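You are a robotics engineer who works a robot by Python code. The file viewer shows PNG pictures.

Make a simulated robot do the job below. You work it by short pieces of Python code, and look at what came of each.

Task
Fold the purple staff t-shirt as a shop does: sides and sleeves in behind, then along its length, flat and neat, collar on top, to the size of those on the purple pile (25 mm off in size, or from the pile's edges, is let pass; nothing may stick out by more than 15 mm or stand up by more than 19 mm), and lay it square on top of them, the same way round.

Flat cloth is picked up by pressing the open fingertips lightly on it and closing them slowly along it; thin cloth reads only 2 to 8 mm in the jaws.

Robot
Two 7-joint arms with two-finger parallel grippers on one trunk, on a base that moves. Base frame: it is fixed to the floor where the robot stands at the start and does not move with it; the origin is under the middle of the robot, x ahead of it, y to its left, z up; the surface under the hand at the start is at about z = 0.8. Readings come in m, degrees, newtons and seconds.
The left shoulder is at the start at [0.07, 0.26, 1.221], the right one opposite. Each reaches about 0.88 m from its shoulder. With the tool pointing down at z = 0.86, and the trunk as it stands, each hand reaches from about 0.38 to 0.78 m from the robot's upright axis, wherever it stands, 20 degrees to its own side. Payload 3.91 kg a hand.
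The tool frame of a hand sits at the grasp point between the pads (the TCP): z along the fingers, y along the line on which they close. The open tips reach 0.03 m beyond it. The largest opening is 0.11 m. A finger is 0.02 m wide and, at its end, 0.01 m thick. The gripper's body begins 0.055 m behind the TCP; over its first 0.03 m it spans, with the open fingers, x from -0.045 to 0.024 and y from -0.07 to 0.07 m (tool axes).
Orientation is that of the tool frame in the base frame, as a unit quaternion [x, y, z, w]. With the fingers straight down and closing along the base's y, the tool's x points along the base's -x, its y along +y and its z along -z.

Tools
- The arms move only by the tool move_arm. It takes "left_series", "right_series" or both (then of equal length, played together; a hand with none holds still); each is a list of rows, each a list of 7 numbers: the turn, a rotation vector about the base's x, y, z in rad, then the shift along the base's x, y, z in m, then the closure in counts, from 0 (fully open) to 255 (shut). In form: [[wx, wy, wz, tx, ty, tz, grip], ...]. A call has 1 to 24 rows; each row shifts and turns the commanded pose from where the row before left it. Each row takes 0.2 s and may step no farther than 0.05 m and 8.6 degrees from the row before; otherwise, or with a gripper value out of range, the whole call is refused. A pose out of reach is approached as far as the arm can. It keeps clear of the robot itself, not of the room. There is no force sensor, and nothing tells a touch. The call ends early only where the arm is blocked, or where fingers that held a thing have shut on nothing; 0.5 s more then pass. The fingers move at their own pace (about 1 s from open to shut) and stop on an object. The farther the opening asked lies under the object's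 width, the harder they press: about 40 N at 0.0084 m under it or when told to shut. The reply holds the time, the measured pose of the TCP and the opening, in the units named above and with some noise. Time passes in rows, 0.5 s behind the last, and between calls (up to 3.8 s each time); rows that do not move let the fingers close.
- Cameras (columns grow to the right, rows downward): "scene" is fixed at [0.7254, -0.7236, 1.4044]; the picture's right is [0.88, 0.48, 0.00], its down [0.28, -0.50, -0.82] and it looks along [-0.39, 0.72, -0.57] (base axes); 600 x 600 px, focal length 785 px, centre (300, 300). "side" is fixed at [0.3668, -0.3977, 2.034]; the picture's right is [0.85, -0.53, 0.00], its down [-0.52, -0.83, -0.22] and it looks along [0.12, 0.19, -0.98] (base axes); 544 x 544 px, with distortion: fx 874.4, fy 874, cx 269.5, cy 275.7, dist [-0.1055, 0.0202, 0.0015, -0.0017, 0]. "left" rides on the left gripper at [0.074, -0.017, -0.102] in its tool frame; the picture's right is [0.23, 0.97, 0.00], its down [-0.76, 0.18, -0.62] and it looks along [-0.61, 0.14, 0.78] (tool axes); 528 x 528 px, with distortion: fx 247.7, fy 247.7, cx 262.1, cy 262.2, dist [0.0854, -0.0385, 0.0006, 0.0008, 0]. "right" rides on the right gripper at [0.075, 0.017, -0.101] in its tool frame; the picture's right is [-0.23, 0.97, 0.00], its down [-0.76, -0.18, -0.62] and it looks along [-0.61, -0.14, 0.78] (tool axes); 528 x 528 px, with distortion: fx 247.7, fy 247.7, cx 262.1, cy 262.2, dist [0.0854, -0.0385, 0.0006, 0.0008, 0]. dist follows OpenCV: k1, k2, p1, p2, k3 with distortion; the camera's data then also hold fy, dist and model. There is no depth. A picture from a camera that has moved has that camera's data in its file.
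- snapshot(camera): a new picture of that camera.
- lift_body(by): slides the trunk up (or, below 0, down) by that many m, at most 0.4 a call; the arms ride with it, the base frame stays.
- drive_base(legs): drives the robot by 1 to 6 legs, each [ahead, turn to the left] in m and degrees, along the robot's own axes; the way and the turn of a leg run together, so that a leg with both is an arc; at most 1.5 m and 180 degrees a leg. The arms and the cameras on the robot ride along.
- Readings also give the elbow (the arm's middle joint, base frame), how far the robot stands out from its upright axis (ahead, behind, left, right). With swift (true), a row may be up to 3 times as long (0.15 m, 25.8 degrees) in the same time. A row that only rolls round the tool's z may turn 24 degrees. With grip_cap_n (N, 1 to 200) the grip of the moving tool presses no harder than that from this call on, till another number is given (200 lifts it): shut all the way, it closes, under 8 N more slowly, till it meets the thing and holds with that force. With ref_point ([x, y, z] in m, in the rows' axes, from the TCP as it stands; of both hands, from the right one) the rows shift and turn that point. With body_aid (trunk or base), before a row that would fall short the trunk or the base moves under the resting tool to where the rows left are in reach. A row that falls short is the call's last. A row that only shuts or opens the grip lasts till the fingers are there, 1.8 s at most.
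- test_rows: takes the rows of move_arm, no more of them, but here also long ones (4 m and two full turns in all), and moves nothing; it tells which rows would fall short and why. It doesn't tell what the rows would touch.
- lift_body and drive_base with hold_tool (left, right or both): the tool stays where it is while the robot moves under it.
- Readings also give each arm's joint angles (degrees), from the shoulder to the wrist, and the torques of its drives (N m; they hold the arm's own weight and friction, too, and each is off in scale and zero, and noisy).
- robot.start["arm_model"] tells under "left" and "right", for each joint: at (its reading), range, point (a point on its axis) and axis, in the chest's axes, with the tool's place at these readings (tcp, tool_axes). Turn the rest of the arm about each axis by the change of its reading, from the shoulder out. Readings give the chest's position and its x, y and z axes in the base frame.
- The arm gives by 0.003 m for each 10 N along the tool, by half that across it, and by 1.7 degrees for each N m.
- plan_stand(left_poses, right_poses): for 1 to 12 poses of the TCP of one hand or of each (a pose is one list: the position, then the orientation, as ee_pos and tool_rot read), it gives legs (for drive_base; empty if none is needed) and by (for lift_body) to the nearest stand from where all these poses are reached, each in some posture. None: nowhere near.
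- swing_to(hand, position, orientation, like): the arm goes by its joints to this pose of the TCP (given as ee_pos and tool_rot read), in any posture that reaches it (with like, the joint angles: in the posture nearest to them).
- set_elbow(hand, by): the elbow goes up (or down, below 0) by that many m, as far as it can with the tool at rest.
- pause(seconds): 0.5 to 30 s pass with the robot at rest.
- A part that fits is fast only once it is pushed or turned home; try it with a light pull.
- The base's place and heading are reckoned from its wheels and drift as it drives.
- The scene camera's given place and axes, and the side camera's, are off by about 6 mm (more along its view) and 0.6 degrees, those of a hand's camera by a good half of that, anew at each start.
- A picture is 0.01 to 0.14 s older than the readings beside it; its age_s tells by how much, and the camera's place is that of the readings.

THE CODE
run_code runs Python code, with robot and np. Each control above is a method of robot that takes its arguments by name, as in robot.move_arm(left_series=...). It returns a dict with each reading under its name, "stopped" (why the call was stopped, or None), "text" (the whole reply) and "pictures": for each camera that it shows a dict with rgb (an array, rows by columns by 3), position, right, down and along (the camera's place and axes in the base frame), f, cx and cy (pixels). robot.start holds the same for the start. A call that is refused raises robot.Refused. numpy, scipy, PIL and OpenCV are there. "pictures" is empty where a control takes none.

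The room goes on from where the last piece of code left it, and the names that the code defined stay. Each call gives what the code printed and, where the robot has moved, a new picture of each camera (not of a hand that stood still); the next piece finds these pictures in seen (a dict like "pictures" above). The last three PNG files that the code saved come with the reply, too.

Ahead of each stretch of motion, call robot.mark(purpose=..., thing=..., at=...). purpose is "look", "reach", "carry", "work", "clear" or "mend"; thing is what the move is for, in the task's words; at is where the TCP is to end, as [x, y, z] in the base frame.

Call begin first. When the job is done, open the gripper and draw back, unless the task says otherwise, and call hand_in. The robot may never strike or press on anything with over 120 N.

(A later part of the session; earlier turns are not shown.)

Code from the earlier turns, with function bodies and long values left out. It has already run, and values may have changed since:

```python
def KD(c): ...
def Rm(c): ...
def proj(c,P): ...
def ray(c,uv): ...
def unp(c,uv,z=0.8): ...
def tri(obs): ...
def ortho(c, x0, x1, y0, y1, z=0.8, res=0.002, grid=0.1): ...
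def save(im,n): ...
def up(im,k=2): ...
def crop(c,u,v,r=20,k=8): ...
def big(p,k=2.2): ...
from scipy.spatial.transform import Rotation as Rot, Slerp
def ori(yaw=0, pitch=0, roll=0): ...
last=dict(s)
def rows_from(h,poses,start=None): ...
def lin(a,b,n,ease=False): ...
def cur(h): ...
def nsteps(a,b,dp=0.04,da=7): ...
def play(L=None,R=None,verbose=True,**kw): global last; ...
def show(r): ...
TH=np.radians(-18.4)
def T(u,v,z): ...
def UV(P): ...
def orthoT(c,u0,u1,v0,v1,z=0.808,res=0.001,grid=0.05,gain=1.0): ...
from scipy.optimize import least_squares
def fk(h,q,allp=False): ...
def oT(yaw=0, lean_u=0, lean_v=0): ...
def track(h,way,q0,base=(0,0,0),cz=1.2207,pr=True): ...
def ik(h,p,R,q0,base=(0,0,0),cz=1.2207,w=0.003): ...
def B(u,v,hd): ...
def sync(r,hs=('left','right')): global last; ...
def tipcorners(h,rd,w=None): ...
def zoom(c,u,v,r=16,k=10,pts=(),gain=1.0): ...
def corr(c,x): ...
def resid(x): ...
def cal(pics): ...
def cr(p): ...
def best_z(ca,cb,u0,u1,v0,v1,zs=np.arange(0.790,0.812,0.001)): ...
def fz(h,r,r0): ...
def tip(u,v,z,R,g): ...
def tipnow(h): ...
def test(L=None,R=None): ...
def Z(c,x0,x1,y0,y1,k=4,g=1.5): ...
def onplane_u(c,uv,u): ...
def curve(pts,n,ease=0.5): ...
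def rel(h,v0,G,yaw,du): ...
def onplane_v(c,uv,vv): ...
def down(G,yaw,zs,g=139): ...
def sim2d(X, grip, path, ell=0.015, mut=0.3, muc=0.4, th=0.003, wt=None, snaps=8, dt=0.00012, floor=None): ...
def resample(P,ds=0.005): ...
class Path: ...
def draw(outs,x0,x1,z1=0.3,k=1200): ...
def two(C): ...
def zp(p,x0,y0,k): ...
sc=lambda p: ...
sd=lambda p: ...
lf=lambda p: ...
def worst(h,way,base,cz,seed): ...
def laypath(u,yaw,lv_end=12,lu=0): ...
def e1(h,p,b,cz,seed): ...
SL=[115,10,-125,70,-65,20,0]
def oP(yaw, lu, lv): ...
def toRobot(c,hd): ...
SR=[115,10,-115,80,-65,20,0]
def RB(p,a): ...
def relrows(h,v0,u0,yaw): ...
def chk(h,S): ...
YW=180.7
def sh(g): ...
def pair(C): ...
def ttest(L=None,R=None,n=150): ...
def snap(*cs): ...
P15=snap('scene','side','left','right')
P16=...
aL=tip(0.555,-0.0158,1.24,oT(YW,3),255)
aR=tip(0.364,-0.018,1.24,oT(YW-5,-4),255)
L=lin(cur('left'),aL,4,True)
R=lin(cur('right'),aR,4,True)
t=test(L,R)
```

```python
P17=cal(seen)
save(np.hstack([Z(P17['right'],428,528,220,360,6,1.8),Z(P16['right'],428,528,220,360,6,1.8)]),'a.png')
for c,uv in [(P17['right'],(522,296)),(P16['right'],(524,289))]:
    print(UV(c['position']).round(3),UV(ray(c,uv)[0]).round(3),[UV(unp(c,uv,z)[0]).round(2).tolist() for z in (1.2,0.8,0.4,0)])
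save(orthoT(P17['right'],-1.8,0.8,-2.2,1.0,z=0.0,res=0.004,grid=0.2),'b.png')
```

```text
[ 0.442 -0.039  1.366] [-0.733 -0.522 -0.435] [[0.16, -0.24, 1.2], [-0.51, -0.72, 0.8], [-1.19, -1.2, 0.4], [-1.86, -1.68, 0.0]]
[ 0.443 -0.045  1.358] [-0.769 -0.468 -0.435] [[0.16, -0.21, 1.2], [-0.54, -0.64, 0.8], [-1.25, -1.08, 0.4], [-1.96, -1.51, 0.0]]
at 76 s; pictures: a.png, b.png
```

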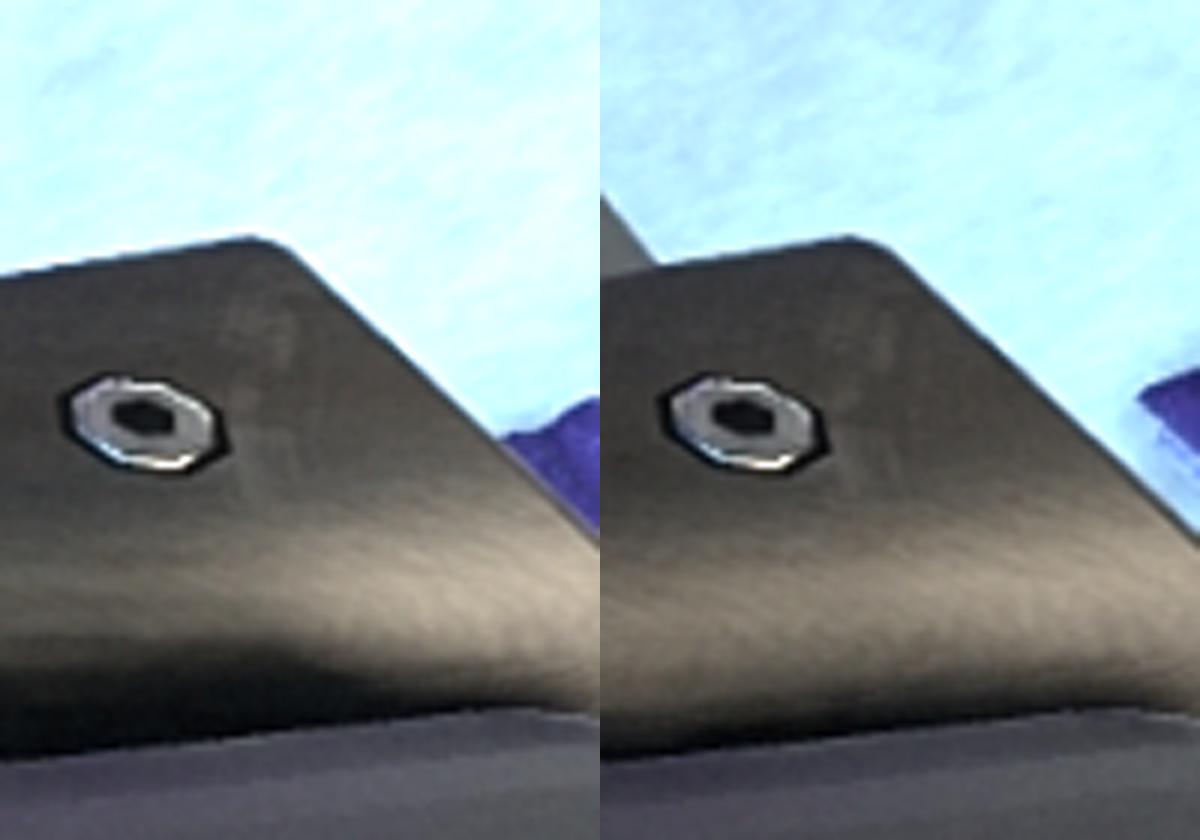

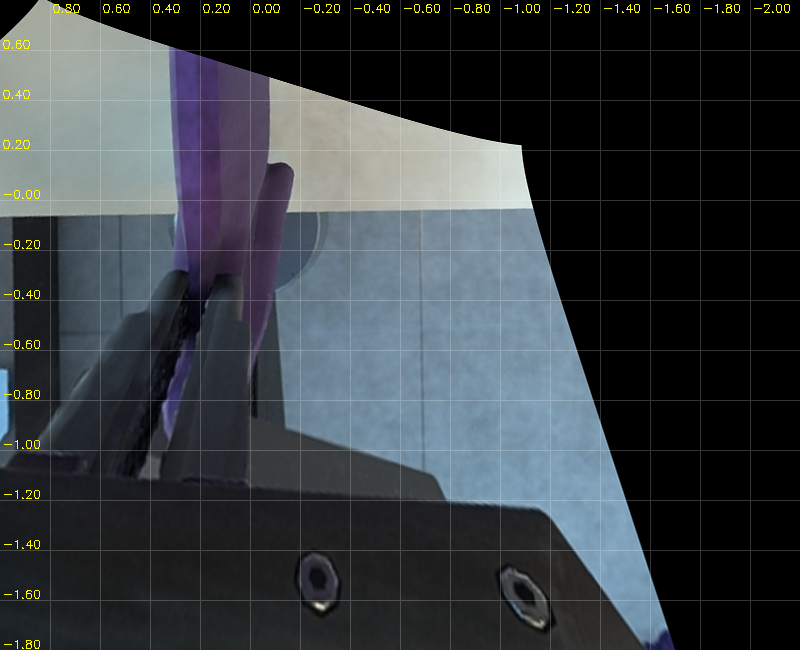

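```python
def legsim(p,legs):
    u,v,h=p
    for a,t in legs:
        n=50
        for i in range(n):
            hm=np.radians(h+t/n/2);u+=a/n*np.cos(hm);v+=a/n*np.sin(hm);h+=t/n
    return np.array([u,v,h])
def basenow(r):
    ax=np.array(r['chest axes']);p=UV(r['chest position']);return np.array([p[0],p[1],np.degrees(np.arctan2(ax[1][0],ax[0][0]))-np.degrees(TH)])
b0=basenow(last);print(b0,last['robot x, y, heading'])
o=least_squares(lambda x:legsim(b0,[[0,-77],[x[0],0],[x[1],87]])[:2]-[0.17,-0.79],[0.5,0.3]);print(o.x,legsim(b0,[[0,-77],[o.x[0],0]]))
robot.mark(purpose='carry',thing='purple staff t-shirt to the purple pile',at=T(0.81,-0.69,1.27).tolist())
r=robot.drive_base(legs=[[0,-77],[round(float(o.x[0]),3),0]]);sync(r);print(r['text']);print(basenow(r),tipnow('left'),tipnow('right'))
```

```text
[ 4.42680212e-04 -6.35155876e-05  5.44505419e+01] [-0.0025, 0.0031, -36.0]
[ 1.15978104 -1.06472027] [  1.07155713  -0.44481726 -22.54945808]
time_s: 85.7
left_ee_pos: [-0.5041, -1.6434, 1.2697]
left_tool_rot: [-0.687, 0.726, -0.016, -0.019]
left_width: 0.0076
left_joint angles: [145.1, 9.0, -128.0, 84.6, -71.0, 53.2, -5.2]
left_joint torques: [18.81, 2.67, 3.97, -7.53, -0.01, -0.34, 0.08]
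left_elbow: [-0.288, -1.481, 1.518]
right_ee_pos: [-0.4939, -1.4567, 1.2694]
right_tool_rot: [-0.654, 0.755, 0.024, 0.024]
right_width: 0.0065
right_joint angles: [147.2, -12.6, -99.4, 85.1, -69.1, 61.0, 0.6]
right_joint torques: [9.92, 11.92, 3.43, -8.26, -0.04, 0.04, 0.27]
right_elbow: [-0.689, -1.29, 1.521]
trunk travel left (down, up): [-0.729, 0.211]
robot x, y, heading: [-0.4547, -1.0923, -111.4]
stands out: [0.62, 0.28, 0.37, 0.33]
chest position: [-0.4527, -1.093, 1.2193]
chest axes: [[-0.3651, -0.931, -0.0009], [0.931, -0.3651, -0.0001], [-0.0002, -0.0009, 1.0]]
[-8.45517731e-02 -1.18001580e+00  1.29813074e+02] [ 0.04071701 -1.71995955  1.23973703] [-0.0093469  -1.53615342  1.2394692 ]
at 86 s; pictures: scene, right, left, side
```

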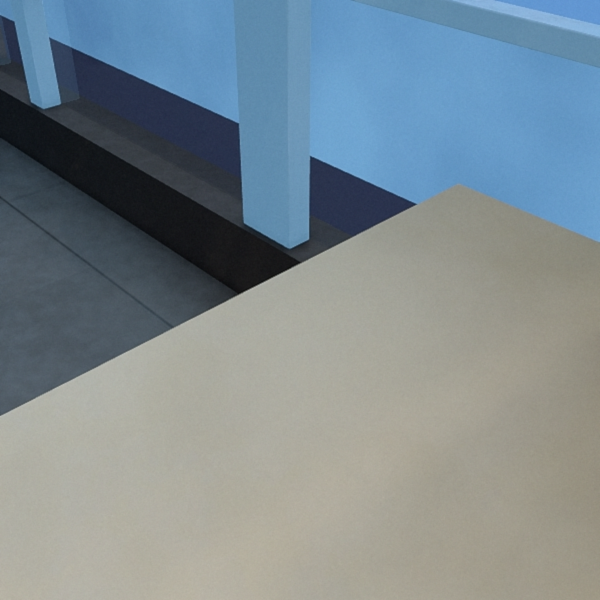

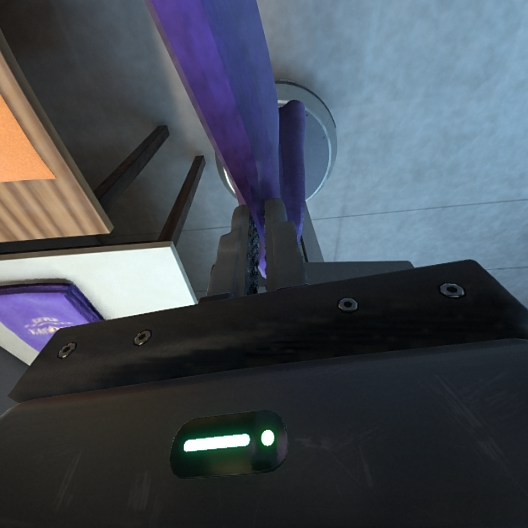

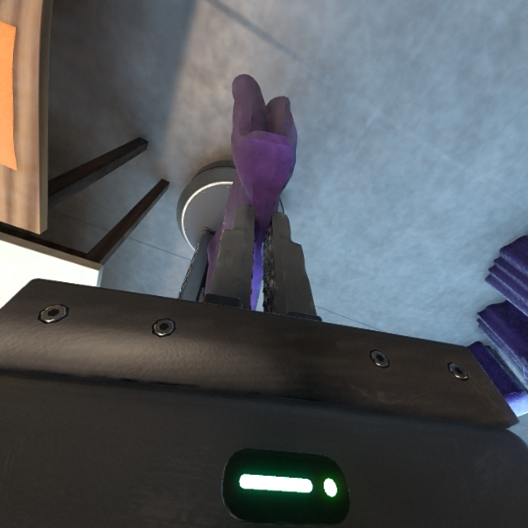

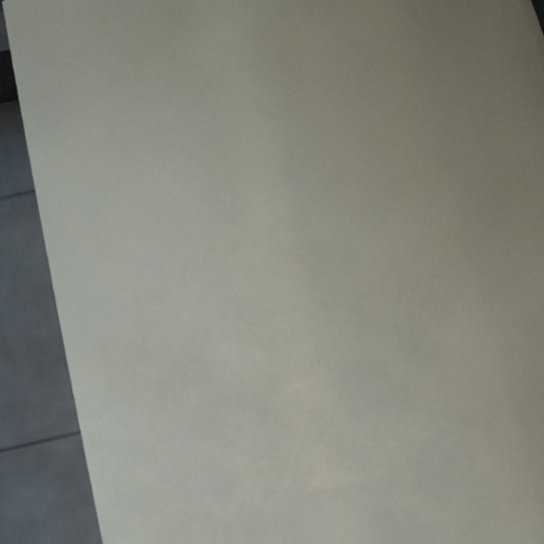

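```python
def basenow(r):
    ax=np.array(r['chest axes']);p=UV(r['chest position']);return np.array([p[0],p[1],np.degrees(np.arctan2(ax[0][1],ax[0][0]))-np.degrees(TH)])
print(basenow(last))
P18=cal(seen)
save(np.hstack([Z(P18['right'],0,240,100,380,3.2,1.3),Z(P18['left'],400,528,200,480,3.2,1.5)]),'a.png')
save(np.hstack([orthoT(P18['right'],-0.6,1.2,-1.9,-0.3,z=0.0,res=0.0025,grid=0.1),orthoT(P18['right'],-0.6,1.2,-1.9,-0.3,z=0.8,res=0.0025,grid=0.1)]),'b.png')
for n,o in {'leg foot':[('right',(201,156)),('left',(165,180))],'leg2 foot':[('right',(164,127)),('left',(143,140))],'corner':[('right',(172,241)),('left',(102,263))],'corner2':[('right',(113,232)),('left',(40,233))]}.items():
    P,e=tri([(P18[c],np.array(uv,float)) for c,uv in o]);print(n,UV(P).round(3),e,[UV(unp(P18[c],uv,0 if 'leg' in n else 0.798)[0]).round(3) for c,uv in o])
```

```text
[-8.45517731e-02 -1.18001580e+00 -9.30130741e+01]
leg foot [ 0.325 -1.107 -0.103] [array([-1. ,  0.6]), array([1.2, 0. ])] [array([ 0.296, -1.146,  0.   ]), array([ 0.313, -1.151,  0.   ])]
leg2 foot [ 0.476 -1.264 -0.082] [array([-0.8,  0.6]), array([1.1, 0. ])] [array([ 0.443, -1.286,  0.   ]), array([ 0.457, -1.291,  0.   ])]
corner [ 0.275 -1.152  0.742] [array([-0.3,  0.3]), array([ 0.5, -0.1])] [array([ 0.248, -1.195,  0.798]), array([ 0.258, -1.206,  0.798])]
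corner2 [ 0.413 -1.216  0.775] [array([-1.1,  0.9]), array([ 1.9, -0.4])] [array([ 0.393, -1.234,  0.798]), array([ 0.404, -1.234,  0.798])]
at 86 s; pictures: a.png, b.png
```

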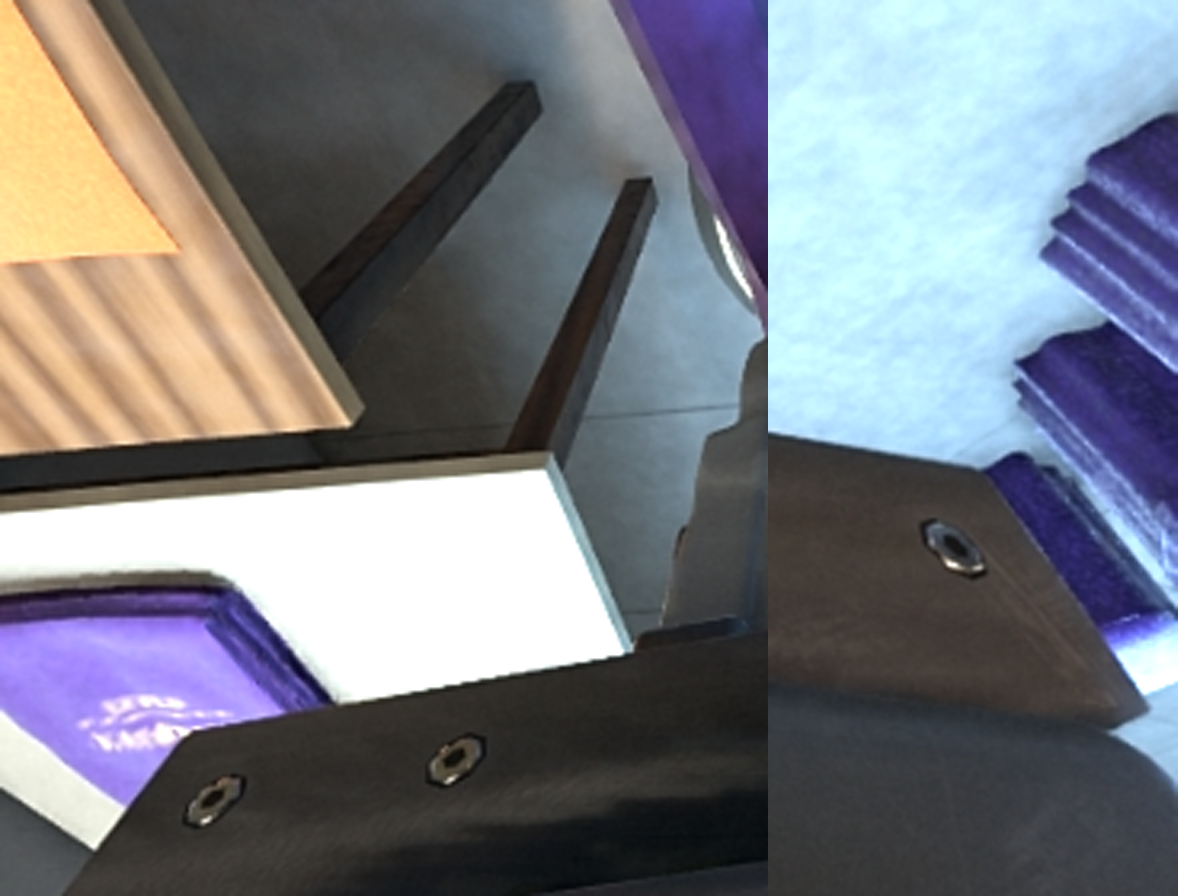

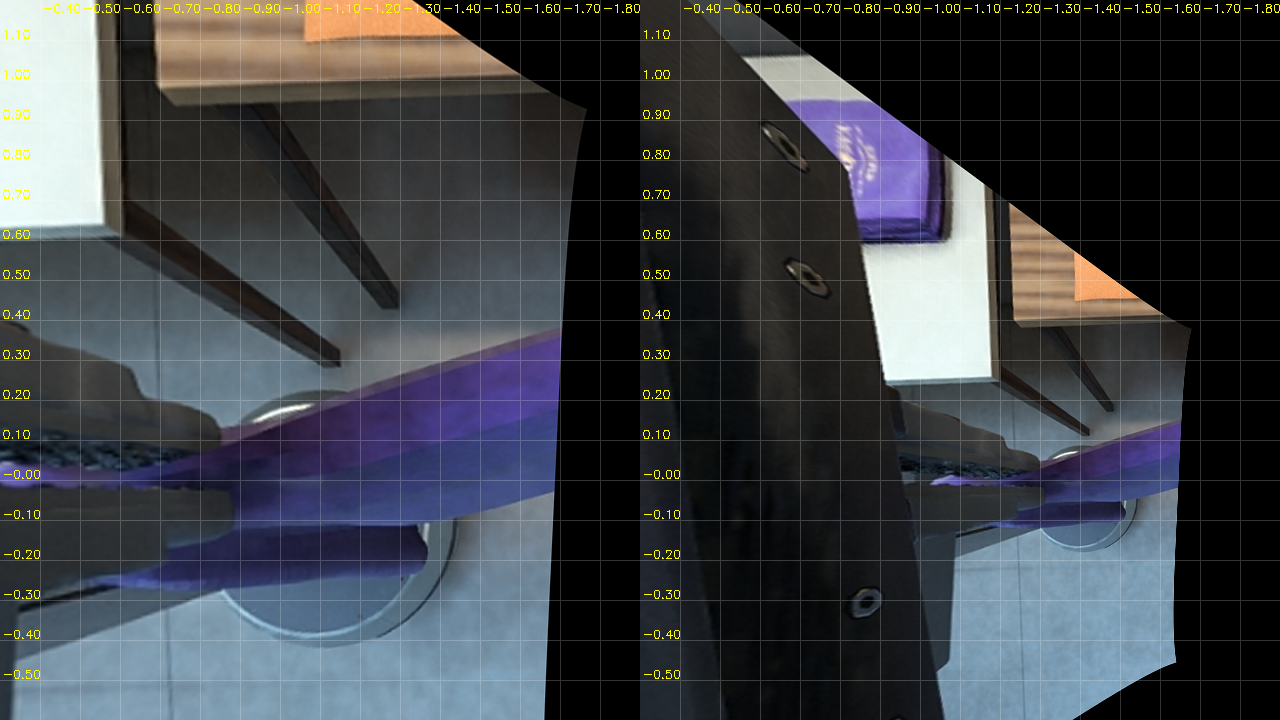

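```python
b0=basenow(last)
o=least_squares(lambda x:legsim(b0,[[x[0],0],[x[1],85]])[:2]-[0.175,-0.785],[-0.6,0.3]);print(o.x,legsim(b0,[[o.x[0],0]]),legsim(b0,[[o.x[0],0],[o.x[1],85]]))
assert -0.8<o.x[0]<-0.5 and 0.25<o.x[1]<0.5
robot.mark(purpose='mend',thing='purple staff t-shirt, back to the purple pile after driving too far',at=T(0.75,-0.72,1.30).tolist())
r=robot.lift_body(by=0.03);sync(r)
r=robot.drive_base(legs=[[round(float(o.x[0]),3),0],[round(float(o.x[1]),3),85]]);sync(r);print(r['text']);print(basenow(r),tipnow('left'),tipnow('right'))
```

```text
[-0.66831279  0.38747484] [-4.94226947e-02 -5.12626906e-01 -9.30130741e+01] [ 0.175      -0.78500001 -8.01307406]
time_s: 95.2
left_ee_pos: [0.4738, -0.911, 1.2999]
left_tool_rot: [0.997, -0.071, 0.023, 0.003]
left_width: 0.0076
left_joint angles: [145.0, 9.0, -127.9, 84.6, -71.1, 53.4, -5.4]
left_joint torques: [18.61, 2.47, 3.55, -8.01, -0.09, -0.28, 0.09]
left_elbow: [0.331, -0.682, 1.548]
right_ee_pos: [0.2892, -0.885, 1.3]
right_tool_rot: [0.993, -0.111, -0.033, -0.001]
right_width: 0.0063
right_joint angles: [147.4, -12.5, -99.6, 85.1, -68.8, 61.2, 0.6]
right_joint torques: [9.45, 11.78, 3.31, -8.14, 0.07, 0.08, 0.0]
right_elbow: [0.107, -1.066, 1.552]
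trunk travel left (down, up): [-0.759, 0.181]
robot x, y, heading: [-0.0705, -0.8111, -26.1]
stands out: [0.62, 0.28, 0.37, 0.33]
chest position: [-0.0698, -0.8135, 1.249]
chest axes: [[0.897, -0.4421, 0.0], [0.4421, 0.897, -0.0001], [0.0001, 0.0, 1.0]]
cut short: leg 2
[ 0.19054895 -0.79394294 -7.83707928] [ 0.73851526 -0.71470447  1.26993229] [ 0.5518158  -0.74882319  1.27006544]
at 95 s; pictures: scene, right, left, side
```

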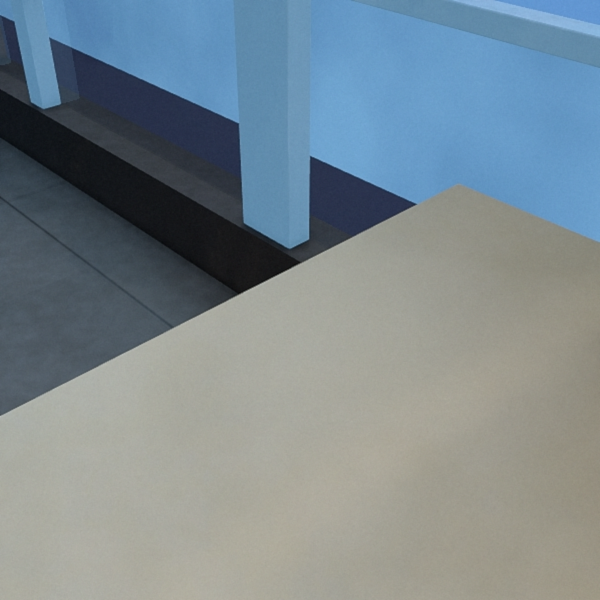

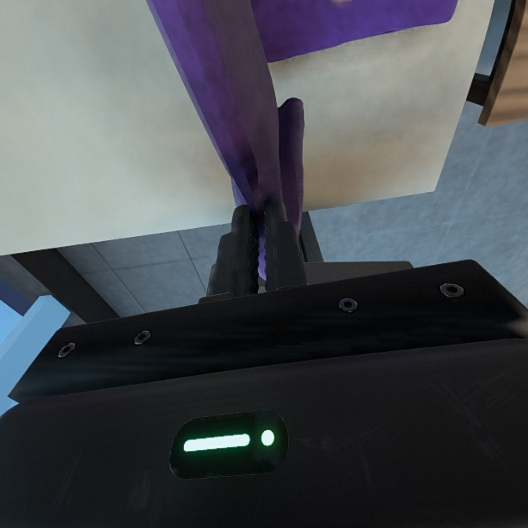

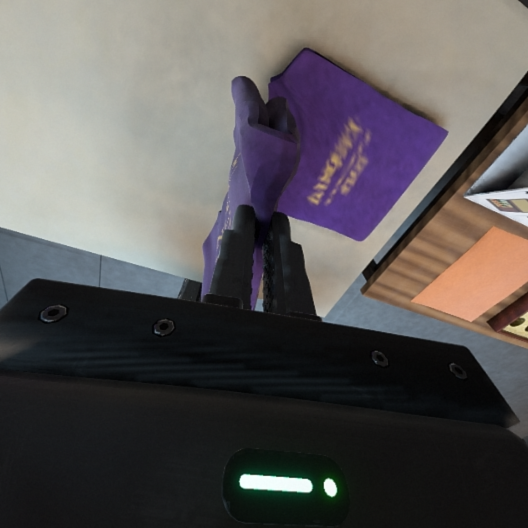

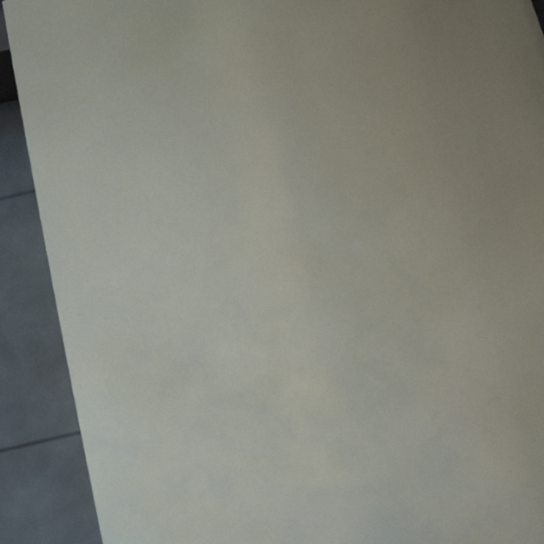

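```python
print({k:v for k,v in last.items() if k not in('pictures','text') and 'joint' not in k})
P19=cal(seen)
save(np.hstack([orthoT(P19['left'],0.15,1.1,-1.3,-0.55,z=0.8,res=0.0011,gain=1.3),orthoT(P19['right'],0.15,1.1,-1.3,-0.55,z=0.8,res=0.0011,gain=1.3)]),'a.png')
save(Z(P19['left'],220,470,30,260,4.5,1.7),'b.png')
```

```text
{'stopped': None, 'time_s': 95.2, 'left_ee_pos': [0.4738, -0.911, 1.2999], 'left_tool_rot': [0.997, -0.071, 0.023, 0.003], 'left_width': 0.0076, 'left_elbow': [0.331, -0.682, 1.548], 'right_ee_pos': [0.2892, -0.885, 1.3], 'right_tool_rot': [0.993, -0.111, -0.033, -0.001], 'right_width': 0.0063, 'right_elbow': [0.107, -1.066, 1.552], 'trunk travel left (down, up)': [-0.759, 0.181], 'robot x, y, heading': [-0.0705, -0.8111, -26.1], 'stands out': [0.62, 0.28, 0.37, 0.33], 'chest position': [-0.0698, -0.8135, 1.249], 'chest axes': [[0.897, -0.4421, 0.0], [0.4421, 0.897, -0.0001], [0.0001, 0.0, 1.0]], 'cut short': 'leg 2'}
at 95 s; pictures: a.png, b.png
```

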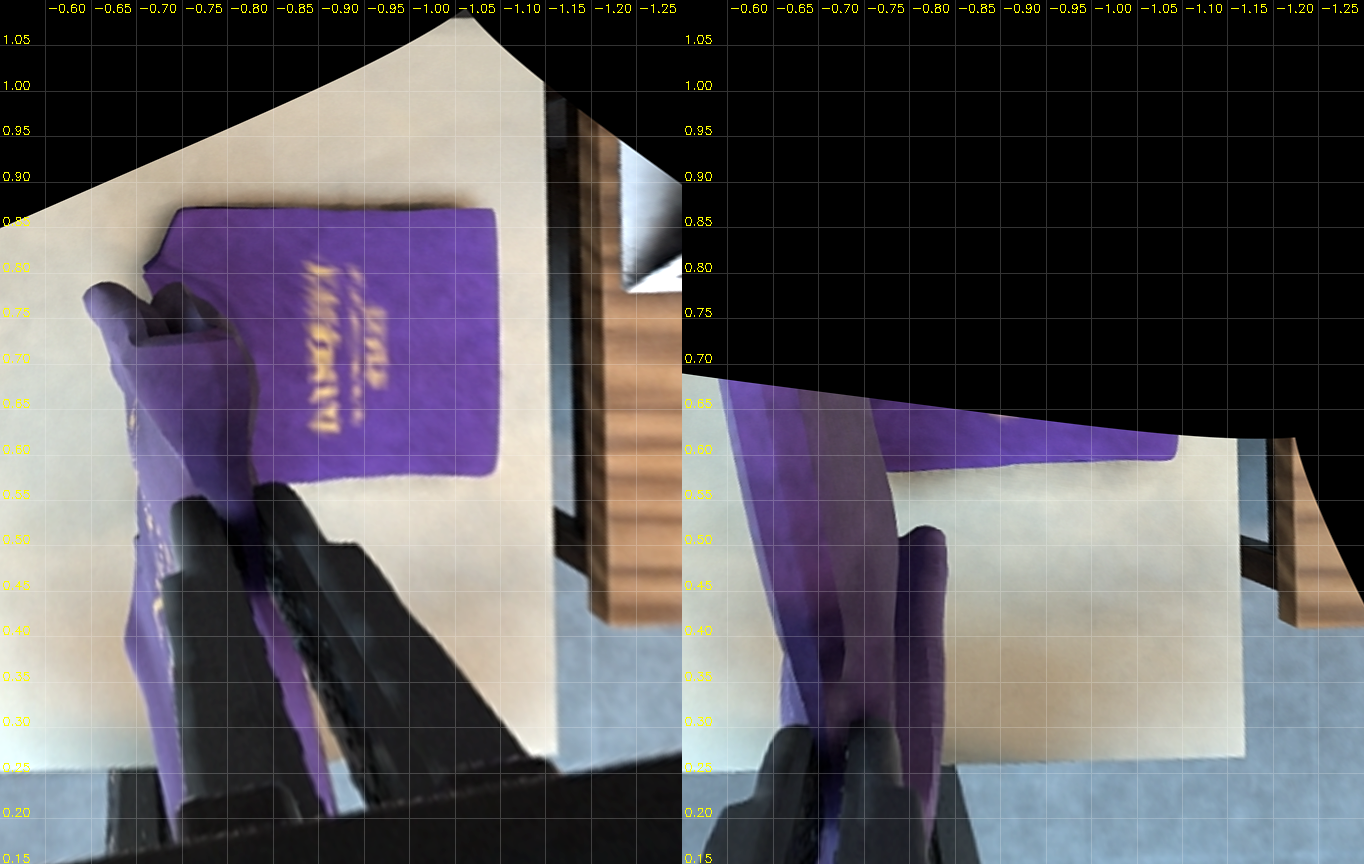

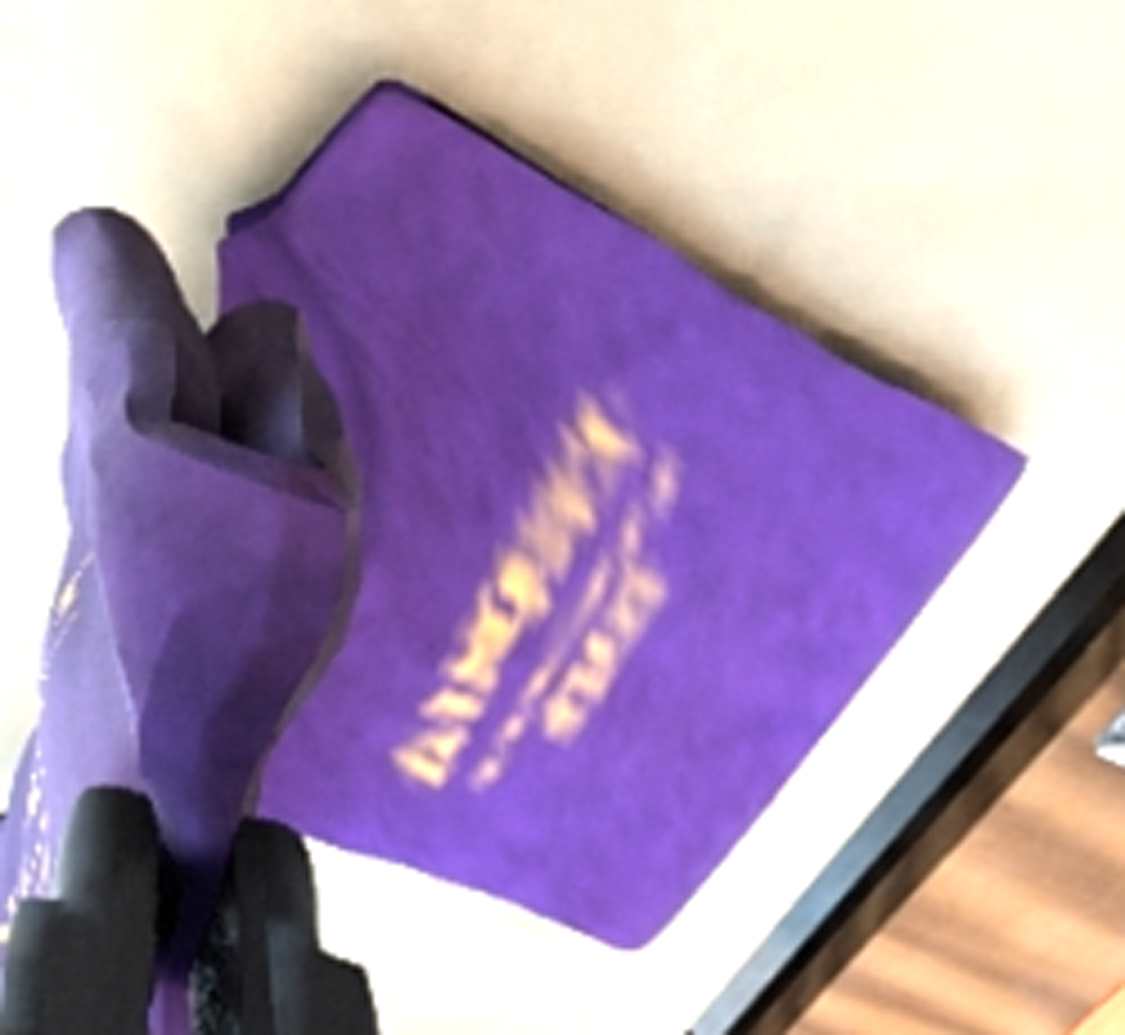

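```python
lp=lambda p: zp(p,220,30,4.5)
for z in (0.83,0.84,0.85):
    print(z,{k:UV(unp(P19['left'],lp(p),z)[0])[:2].round(3).tolist() for k,p in {'tipF':(220,243),'shF':(388,83),'foldF':(1028,460),'foldM':(820,735),'foldN':(638,953),'nearM':(310,840),'farM':(730,290)}.items()})
print(tri([(P19['left'],lp((638,951))),(P19['right'],np.array((451,22.)))]),UV(tri([(P19['left'],lp((638,951))),(P19['right'],np.array((451,22.)))])[0]))
PA=np.radians(0.8); PU=0.731; PV=-1.055
def pairP(v,z,ll,lr,k,du=0,rot=0,b=None):
    # v along the pile, k=1: hanging trim, 0: final trim
    uc=PU+du+np.tan(PA)*(PV-v); d=(0.186+0.004*k)/2
    out=[]
    for sg,l,yw,lu in ((1,ll,0,3*k),(-1,lr,-5*k,-4*k)):
        R_=Rot.from_euler('z',PA)*oP(180+yw,lu,l)
        p=tip(uc+sg*d*np.cos(PA),v+sg*d*np.sin(PA),z,R_,255)
        if rot:
            c_=T(b[0],b[1],0);Q=Rot.from_euler('z',rot,degrees=True);p=(c_+Q.apply(p[0]-c_),Q*p[1],255)
        out.append(p)
    return out
bA=basenow(last)
WAY=[(-0.66,1.215,12,22,1),(-0.675,1.15,12,22,1),(-0.72,1.115,12,22,1),(-0.85,1.02,12,22,0.7),(-0.96,0.935,12,20,0.3),(-1.03,0.878,12,16,0),(-1.055,0.865,12,15,0)]
for w in WAY:
    row=''
    for hd in [bA[2],-15,-22,-30,-35,-40,-45]:
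        b=B(bA[0],bA[1],hd);pl,pr=pairP(*w)
        a,_=e1('left',pl,b,1.249,SL);c_,q=e1('right',pr,b,1.249,SR)
        row+=' %3d/%-3d(%3d)'%(a*1000,c_*1000,q[1])
    print(w[:2],row)
```

```text
0.83 {'tipF': [0.798, -0.707], 'shF': [0.867, -0.745], 'foldF': [0.867, -1.072], 'foldM': [0.733, -1.077], 'foldN': [0.59, -1.073], 'nearM': [0.579, -0.862], 'farM': [0.866, -0.908]}
0.84 {'tipF': [0.798, -0.706], 'shF': [0.866, -0.745], 'foldF': [0.865, -1.065], 'foldM': [0.734, -1.07], 'foldN': [0.593, -1.066], 'nearM': [0.583, -0.859], 'farM': [0.865, -0.904]}
0.85 {'tipF': [0.798, -0.706], 'shF': [0.864, -0.744], 'foldF': [0.864, -1.058], 'foldM': [0.736, -1.063], 'foldN': [0.597, -1.059], 'nearM': [0.587, -0.856], 'farM': [0.864, -0.9]}
(array([ 0.22731581, -1.20126961,  0.84022271]), [array([1. , 0.2]), array([-1.9,  0.8])]) [ 0.59487411 -1.0681039   0.84022271]
(-0.66, 1.215)    0/0  (-12)   0/0  (-20)   0/31 (-20)  17/70 (-20)  47/95 (-20)  83/118(-20) 121/141(-20)
(-0.675, 1.15)    0/0  ( -9)   0/0  (-17)   0/23 (-20)   0/66 (-20)   9/92 (-20)  47/117(-20)  89/142(-20)
(-0.72, 1.115)    0/0  ( -2)   0/0  (-11)   0/0  (-19)   0/38 (-20)   0/65 (-20)   0/92 (-20)  39/118(-20)
(-0.85, 1.02)   10/0  ( 16)   0/0  (  7)   0/0  ( -2)   0/0  (-12)   0/0  (-19)   0/21 (-20)   0/49 (-20)
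(-0.96, 0.935)   78/0  ( 28)  40/0  ( 19)   7/0  (  9)   0/0  ( -2)   0/0  ( -9)   0/0  (-16)   0/8  (-20)
(-1.03, 0.878)  127/0  ( 34)  90/0  ( 24)  52/0  ( 14)  22/0  (  2)   5/0  ( -5)   0/0  (-13)   0/0  (-20)
(-1.055, 0.865)  144/0  ( 36) 107/0  ( 25)  69/0  ( 15)  38/0  (  4)  20/0  ( -4)   3/0  (-12)   0/0  (-20)
at 95 s; pictures: none, as the robot has not moved
```

```python
PV=-1.052
W0=(-0.66,1.215,10,22,1)
W1=[W0,(-0.672,1.155,10,24,1),(-0.715,1.12,9,26,1),(-0.84,1.028,5,32,0.7)]
W2=[W1[-1],(-0.96,0.935,9,22,0.3),(-1.025,0.88,11,16,0),(PV,0.866,12,15,0)]
def curveP(W,n,ease=0.5,**kw):
    C=curve([(w[0],w[1],0)+tuple(w[2:]) for w in W],n,ease); P_=[pairP(c[0],c[1],c[3],c[4],c[5],**kw) for c in C]
    return [p[0] for p in P_],[p[1] for p in P_]
pl,pr=pairP(*W0)
L0=lin(cur('left'),pl,3);R0_=lin(cur('right'),pr,3)
L1,R1=curveP(W1,6)
for rot in (30,33,36):
    Lt=[pairP(*W1[-1],rot=a,b=bA)[0] for a in np.linspace(0,rot,6)[1:]];Rt=[pairP(*W1[-1],rot=a,b=bA)[1] for a in np.linspace(0,rot,6)[1:]]
    L2,R2=curveP(W2,8,rot=rot,b=bA)
    print(rot,ttest(L0+L1+Lt+L2,R0_+R1+Rt+R2,600))
```

```text
30 left hand would fall short: row 22 (row 22: joint 3 at its end (1 is at the shoulder); short by 0.011 m and 0.0 degrees; another posture of the arm reaches the last pose; with body_aid the robot looks for a place from which the rows are in reach)
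33 ok
36 right hand would fall short: row 14, 15 (row 14: joint 2 at its end (1 is at the shoulder); short by 0.012 m and 2.0 degrees; another posture of the arm reaches the last pose; with body_aid the robot looks for a place from which the rows are in reach)
at 97 s; pictures: scene, side
```

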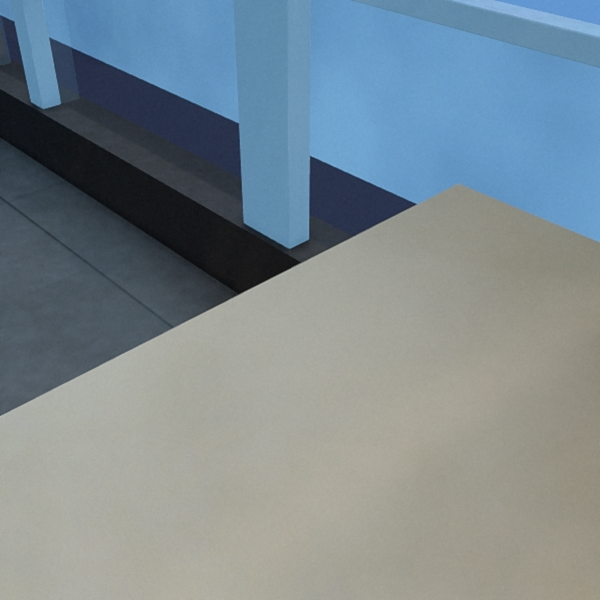

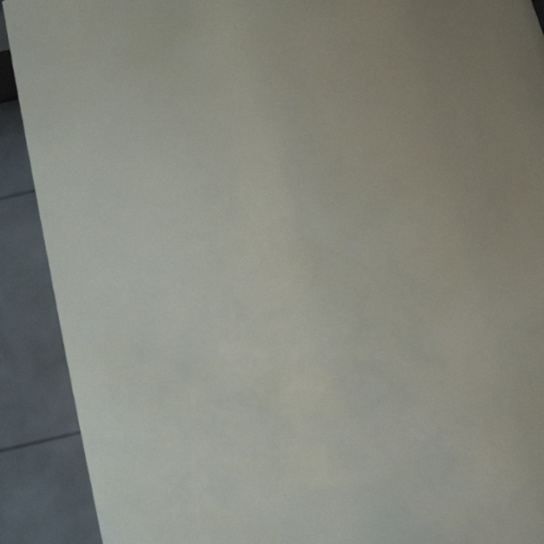

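```python
L=lin(cur('left'),pl,9,True);R=lin(cur('right'),pr,9,True)
t=test(L,R);print(t)
if t.startswith('every'):
    robot.mark(purpose='carry',thing='purple staff t-shirt onto the purple pile',at=pl[0].tolist())
    r=play(L=L,R=R)
```

```text
every row is in reach
t 99.5
left [0.5674, -0.8889, 1.2446] err [-0.0002 -0.0004  0.0001] ang 0.2 w 0.0075 q [136.9, 0.8, -146.4, 70.7, -68.2, 54.4, -28.4] tq [22.13, 3.49, 2.02, -8.69, -0.33, -0.5, 0.08]
right [0.3884, -0.838, 1.2421] err [ 0.0002 -0.0001 -0.0006] ang 0.4 w 0.0062 q [126.8, -11.8, -94.7, 76.9, -58.1, 42.5, 12.6] tq [12.9, 9.07, 5.34, -6.33, 0.59, -0.07, 0.13]
at 100 s; pictures: scene, right, left, side
```

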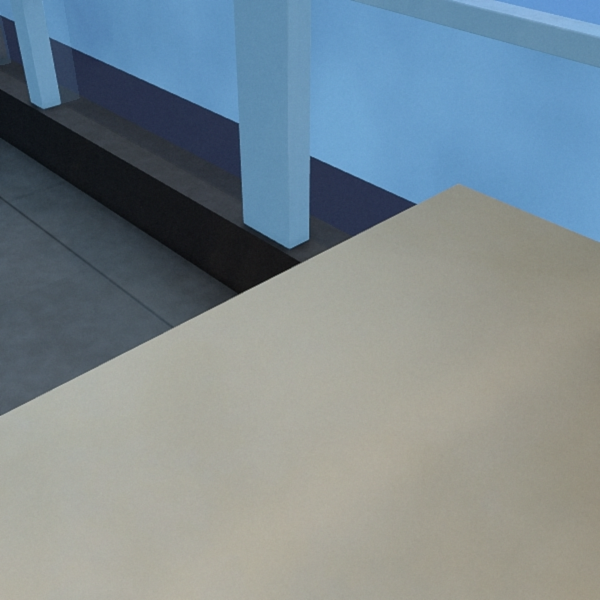

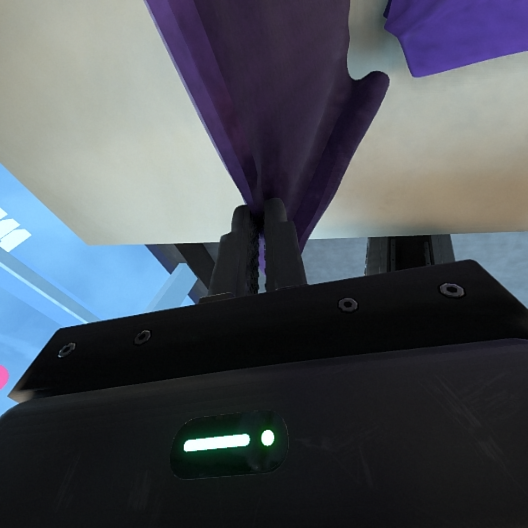

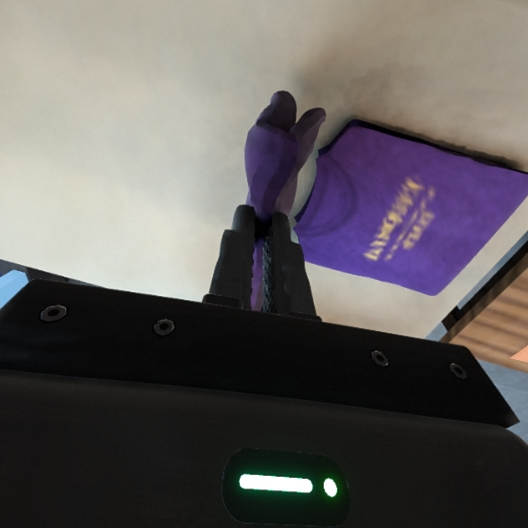

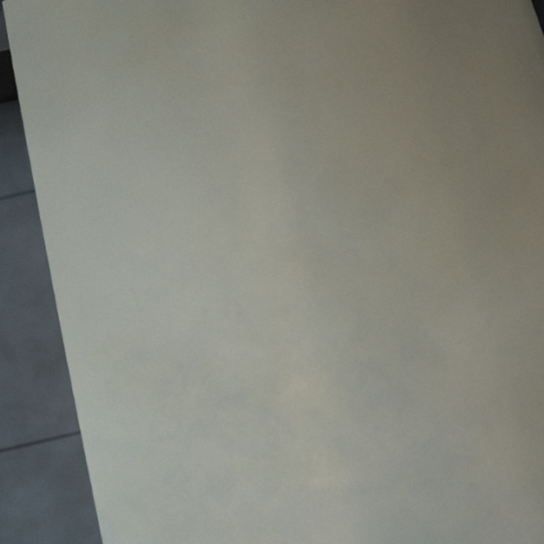

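```python
P20=snap('left','right')
save(np.vstack([np.hstack([orthoT(P20[c],0.5,0.95,-1.15,-0.55,z=z,res=0.0009,gain=1.5) for c in ('left','right')]) for z in (0.84,0.907)]),'a.png')
save(Z(P20['right'],280,460,0,160,6,2.0),'b.png')
```

```text
at 101 s; pictures: a.png, b.png
```

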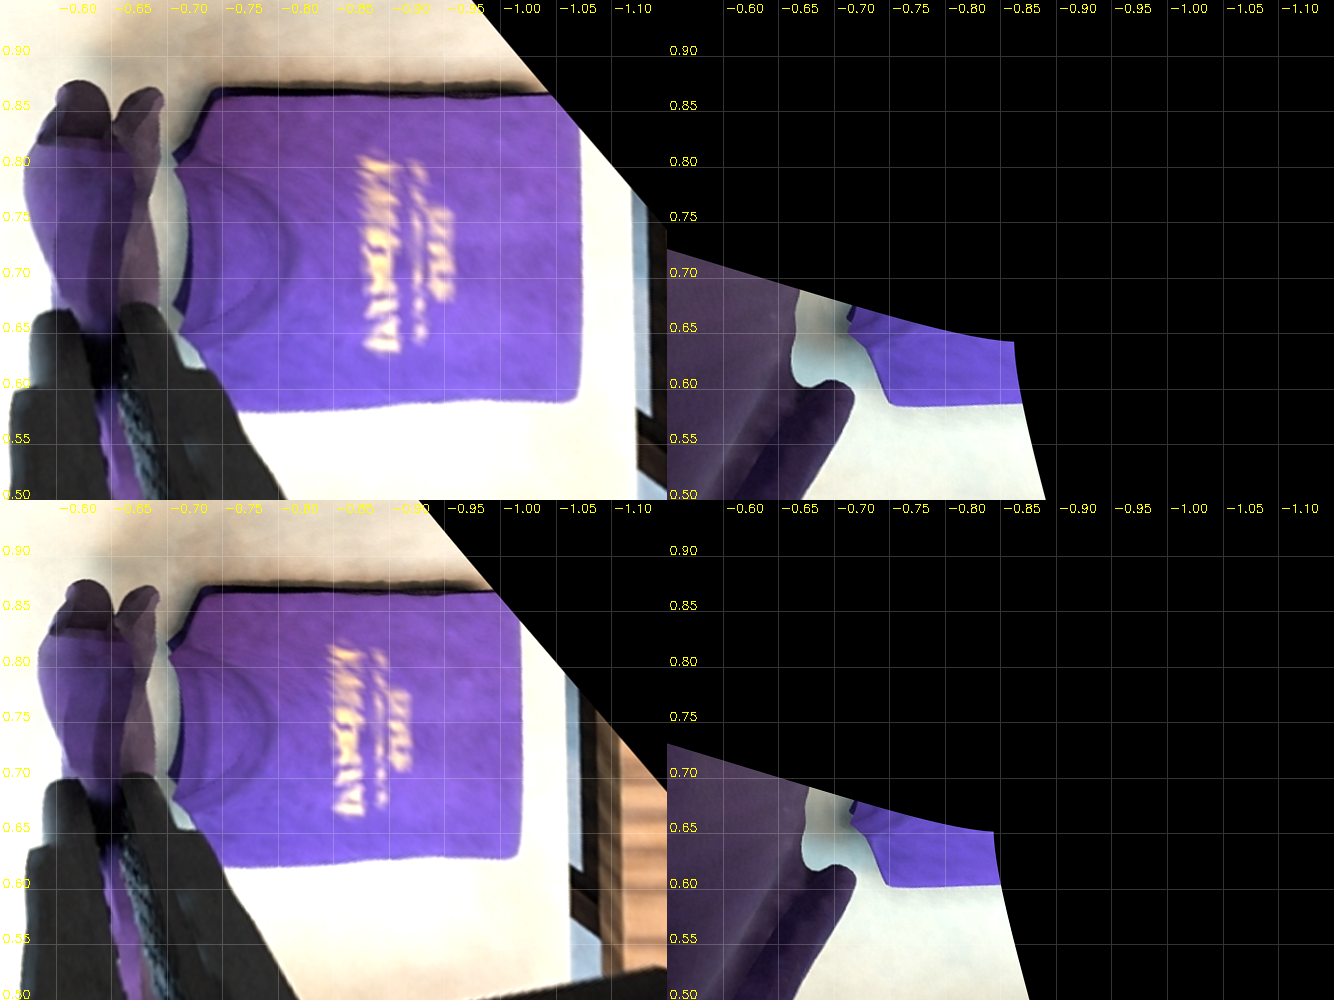

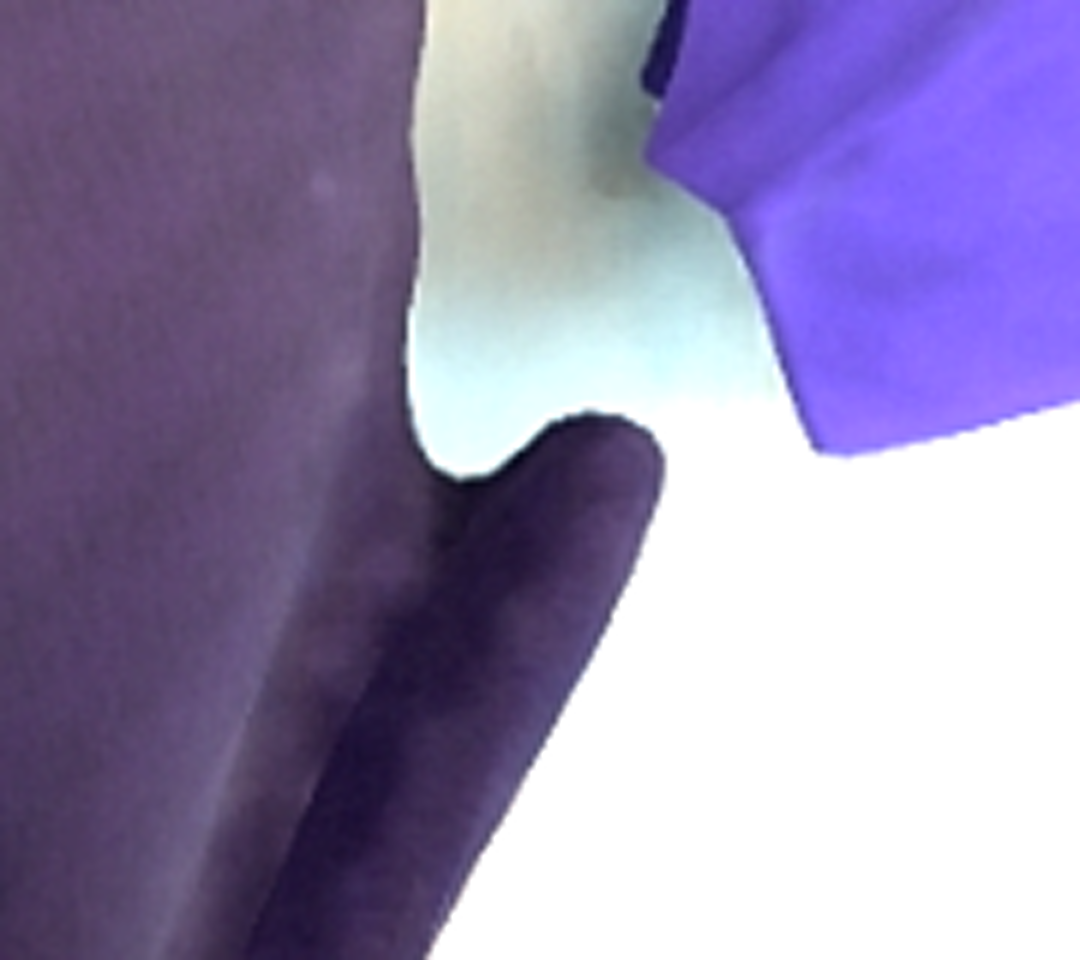

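```python
def curveP(W,n,ease=0.5,**kw):
    C=curve([(w[0],w[1],w[5])+tuple(w[2:5]) for w in W],n,ease); P_=[pairP(c[0],c[1],c[3],c[4],c[5],du=c[2],**kw) for c in C]
    return [p[0] for p in P_],[p[1] for p in P_]
Wa=[(-0.66,1.215,10,22,1,0),(-0.659,1.165,10,24,1,-0.014),(-0.676,1.137,10,25,1,-0.012),(-0.735,1.105,9,27,1,0.008),(-0.765,1.083,8,28,0.9,0.008)]
L,R=curveP(Wa,14)
t=test(L,R);print(t)
if t.startswith('every'):
    robot.mark(purpose='carry',thing='purple staff t-shirt onto the purple pile',at=pairP(PV,0.866,12,15,0)[0][0].tolist())
    r=play(L=L,R=R)
```

```text
every row is in reach
t 104.8
left [0.5432, -0.9903, 1.1128] err [-0.0005 -0.0002  0.0001] ang 0.4 w 0.0075 q [119.3, -4.7, -133.4, 64.1, -69.1, 40.7, -18.1] tq [24.5, 4.08, 3.0, -6.64, -0.26, -0.33, 0.14]
right [0.3635, -0.9431, 1.1095] err [0.0004 0.0001 0.0001] ang 0.5 w 0.006 q [109.5, 7.8, -99.0, 101.7, -50.2, 21.7, 9.0] tq [14.89, 1.36, 6.86, -3.12, 0.84, 0.04, 0.05]
at 105 s; pictures: scene, right, left, side
```

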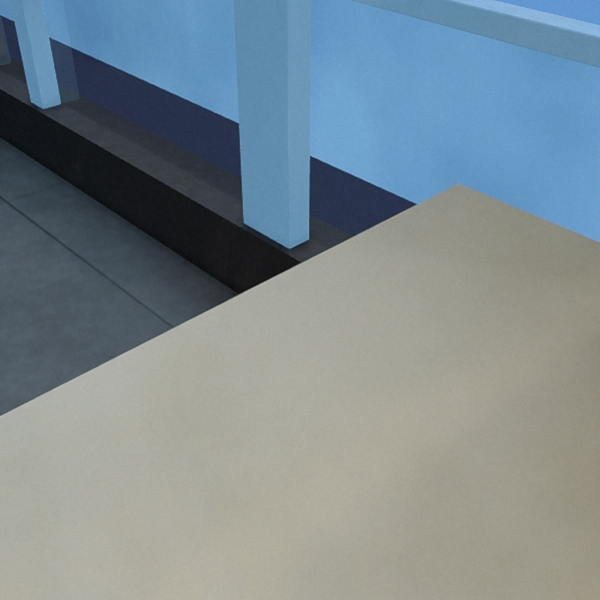

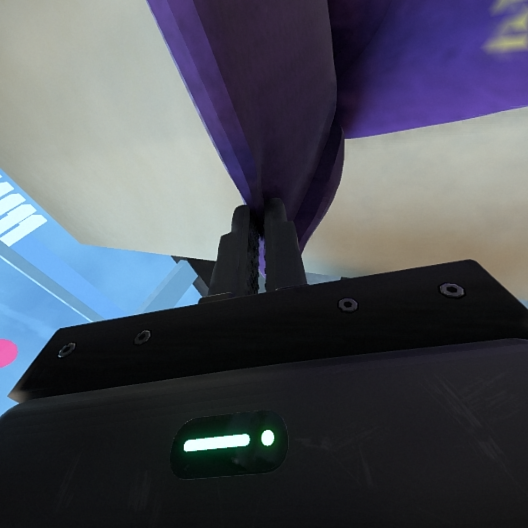

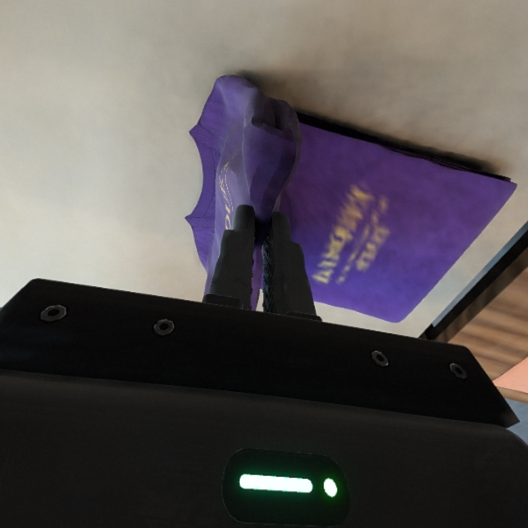

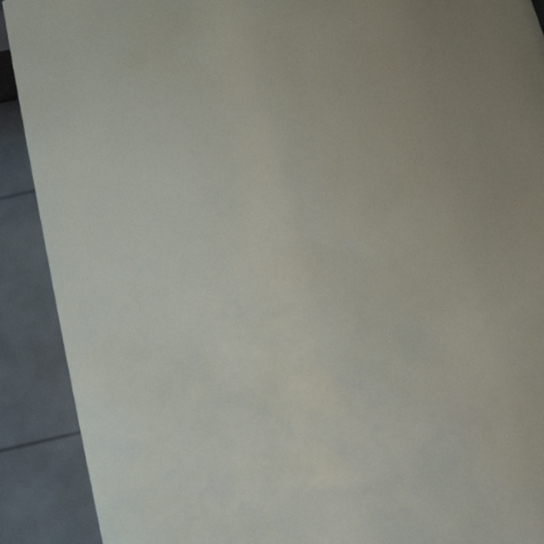

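```python
P21=cal(seen)
save(np.hstack([Z(P21['right'],250,400,20,270,4,2.6),Z(P21['left'],170,340,55,305,4,2.0)]),'a.png')
save(np.hstack([orthoT(P21[c],0.5,0.95,-1.15,-0.55,z=0.84,res=0.0009,gain=1.8) for c in ('left','right')]),'b.png')
```

```text
at 105 s; pictures: a.png, b.png
```

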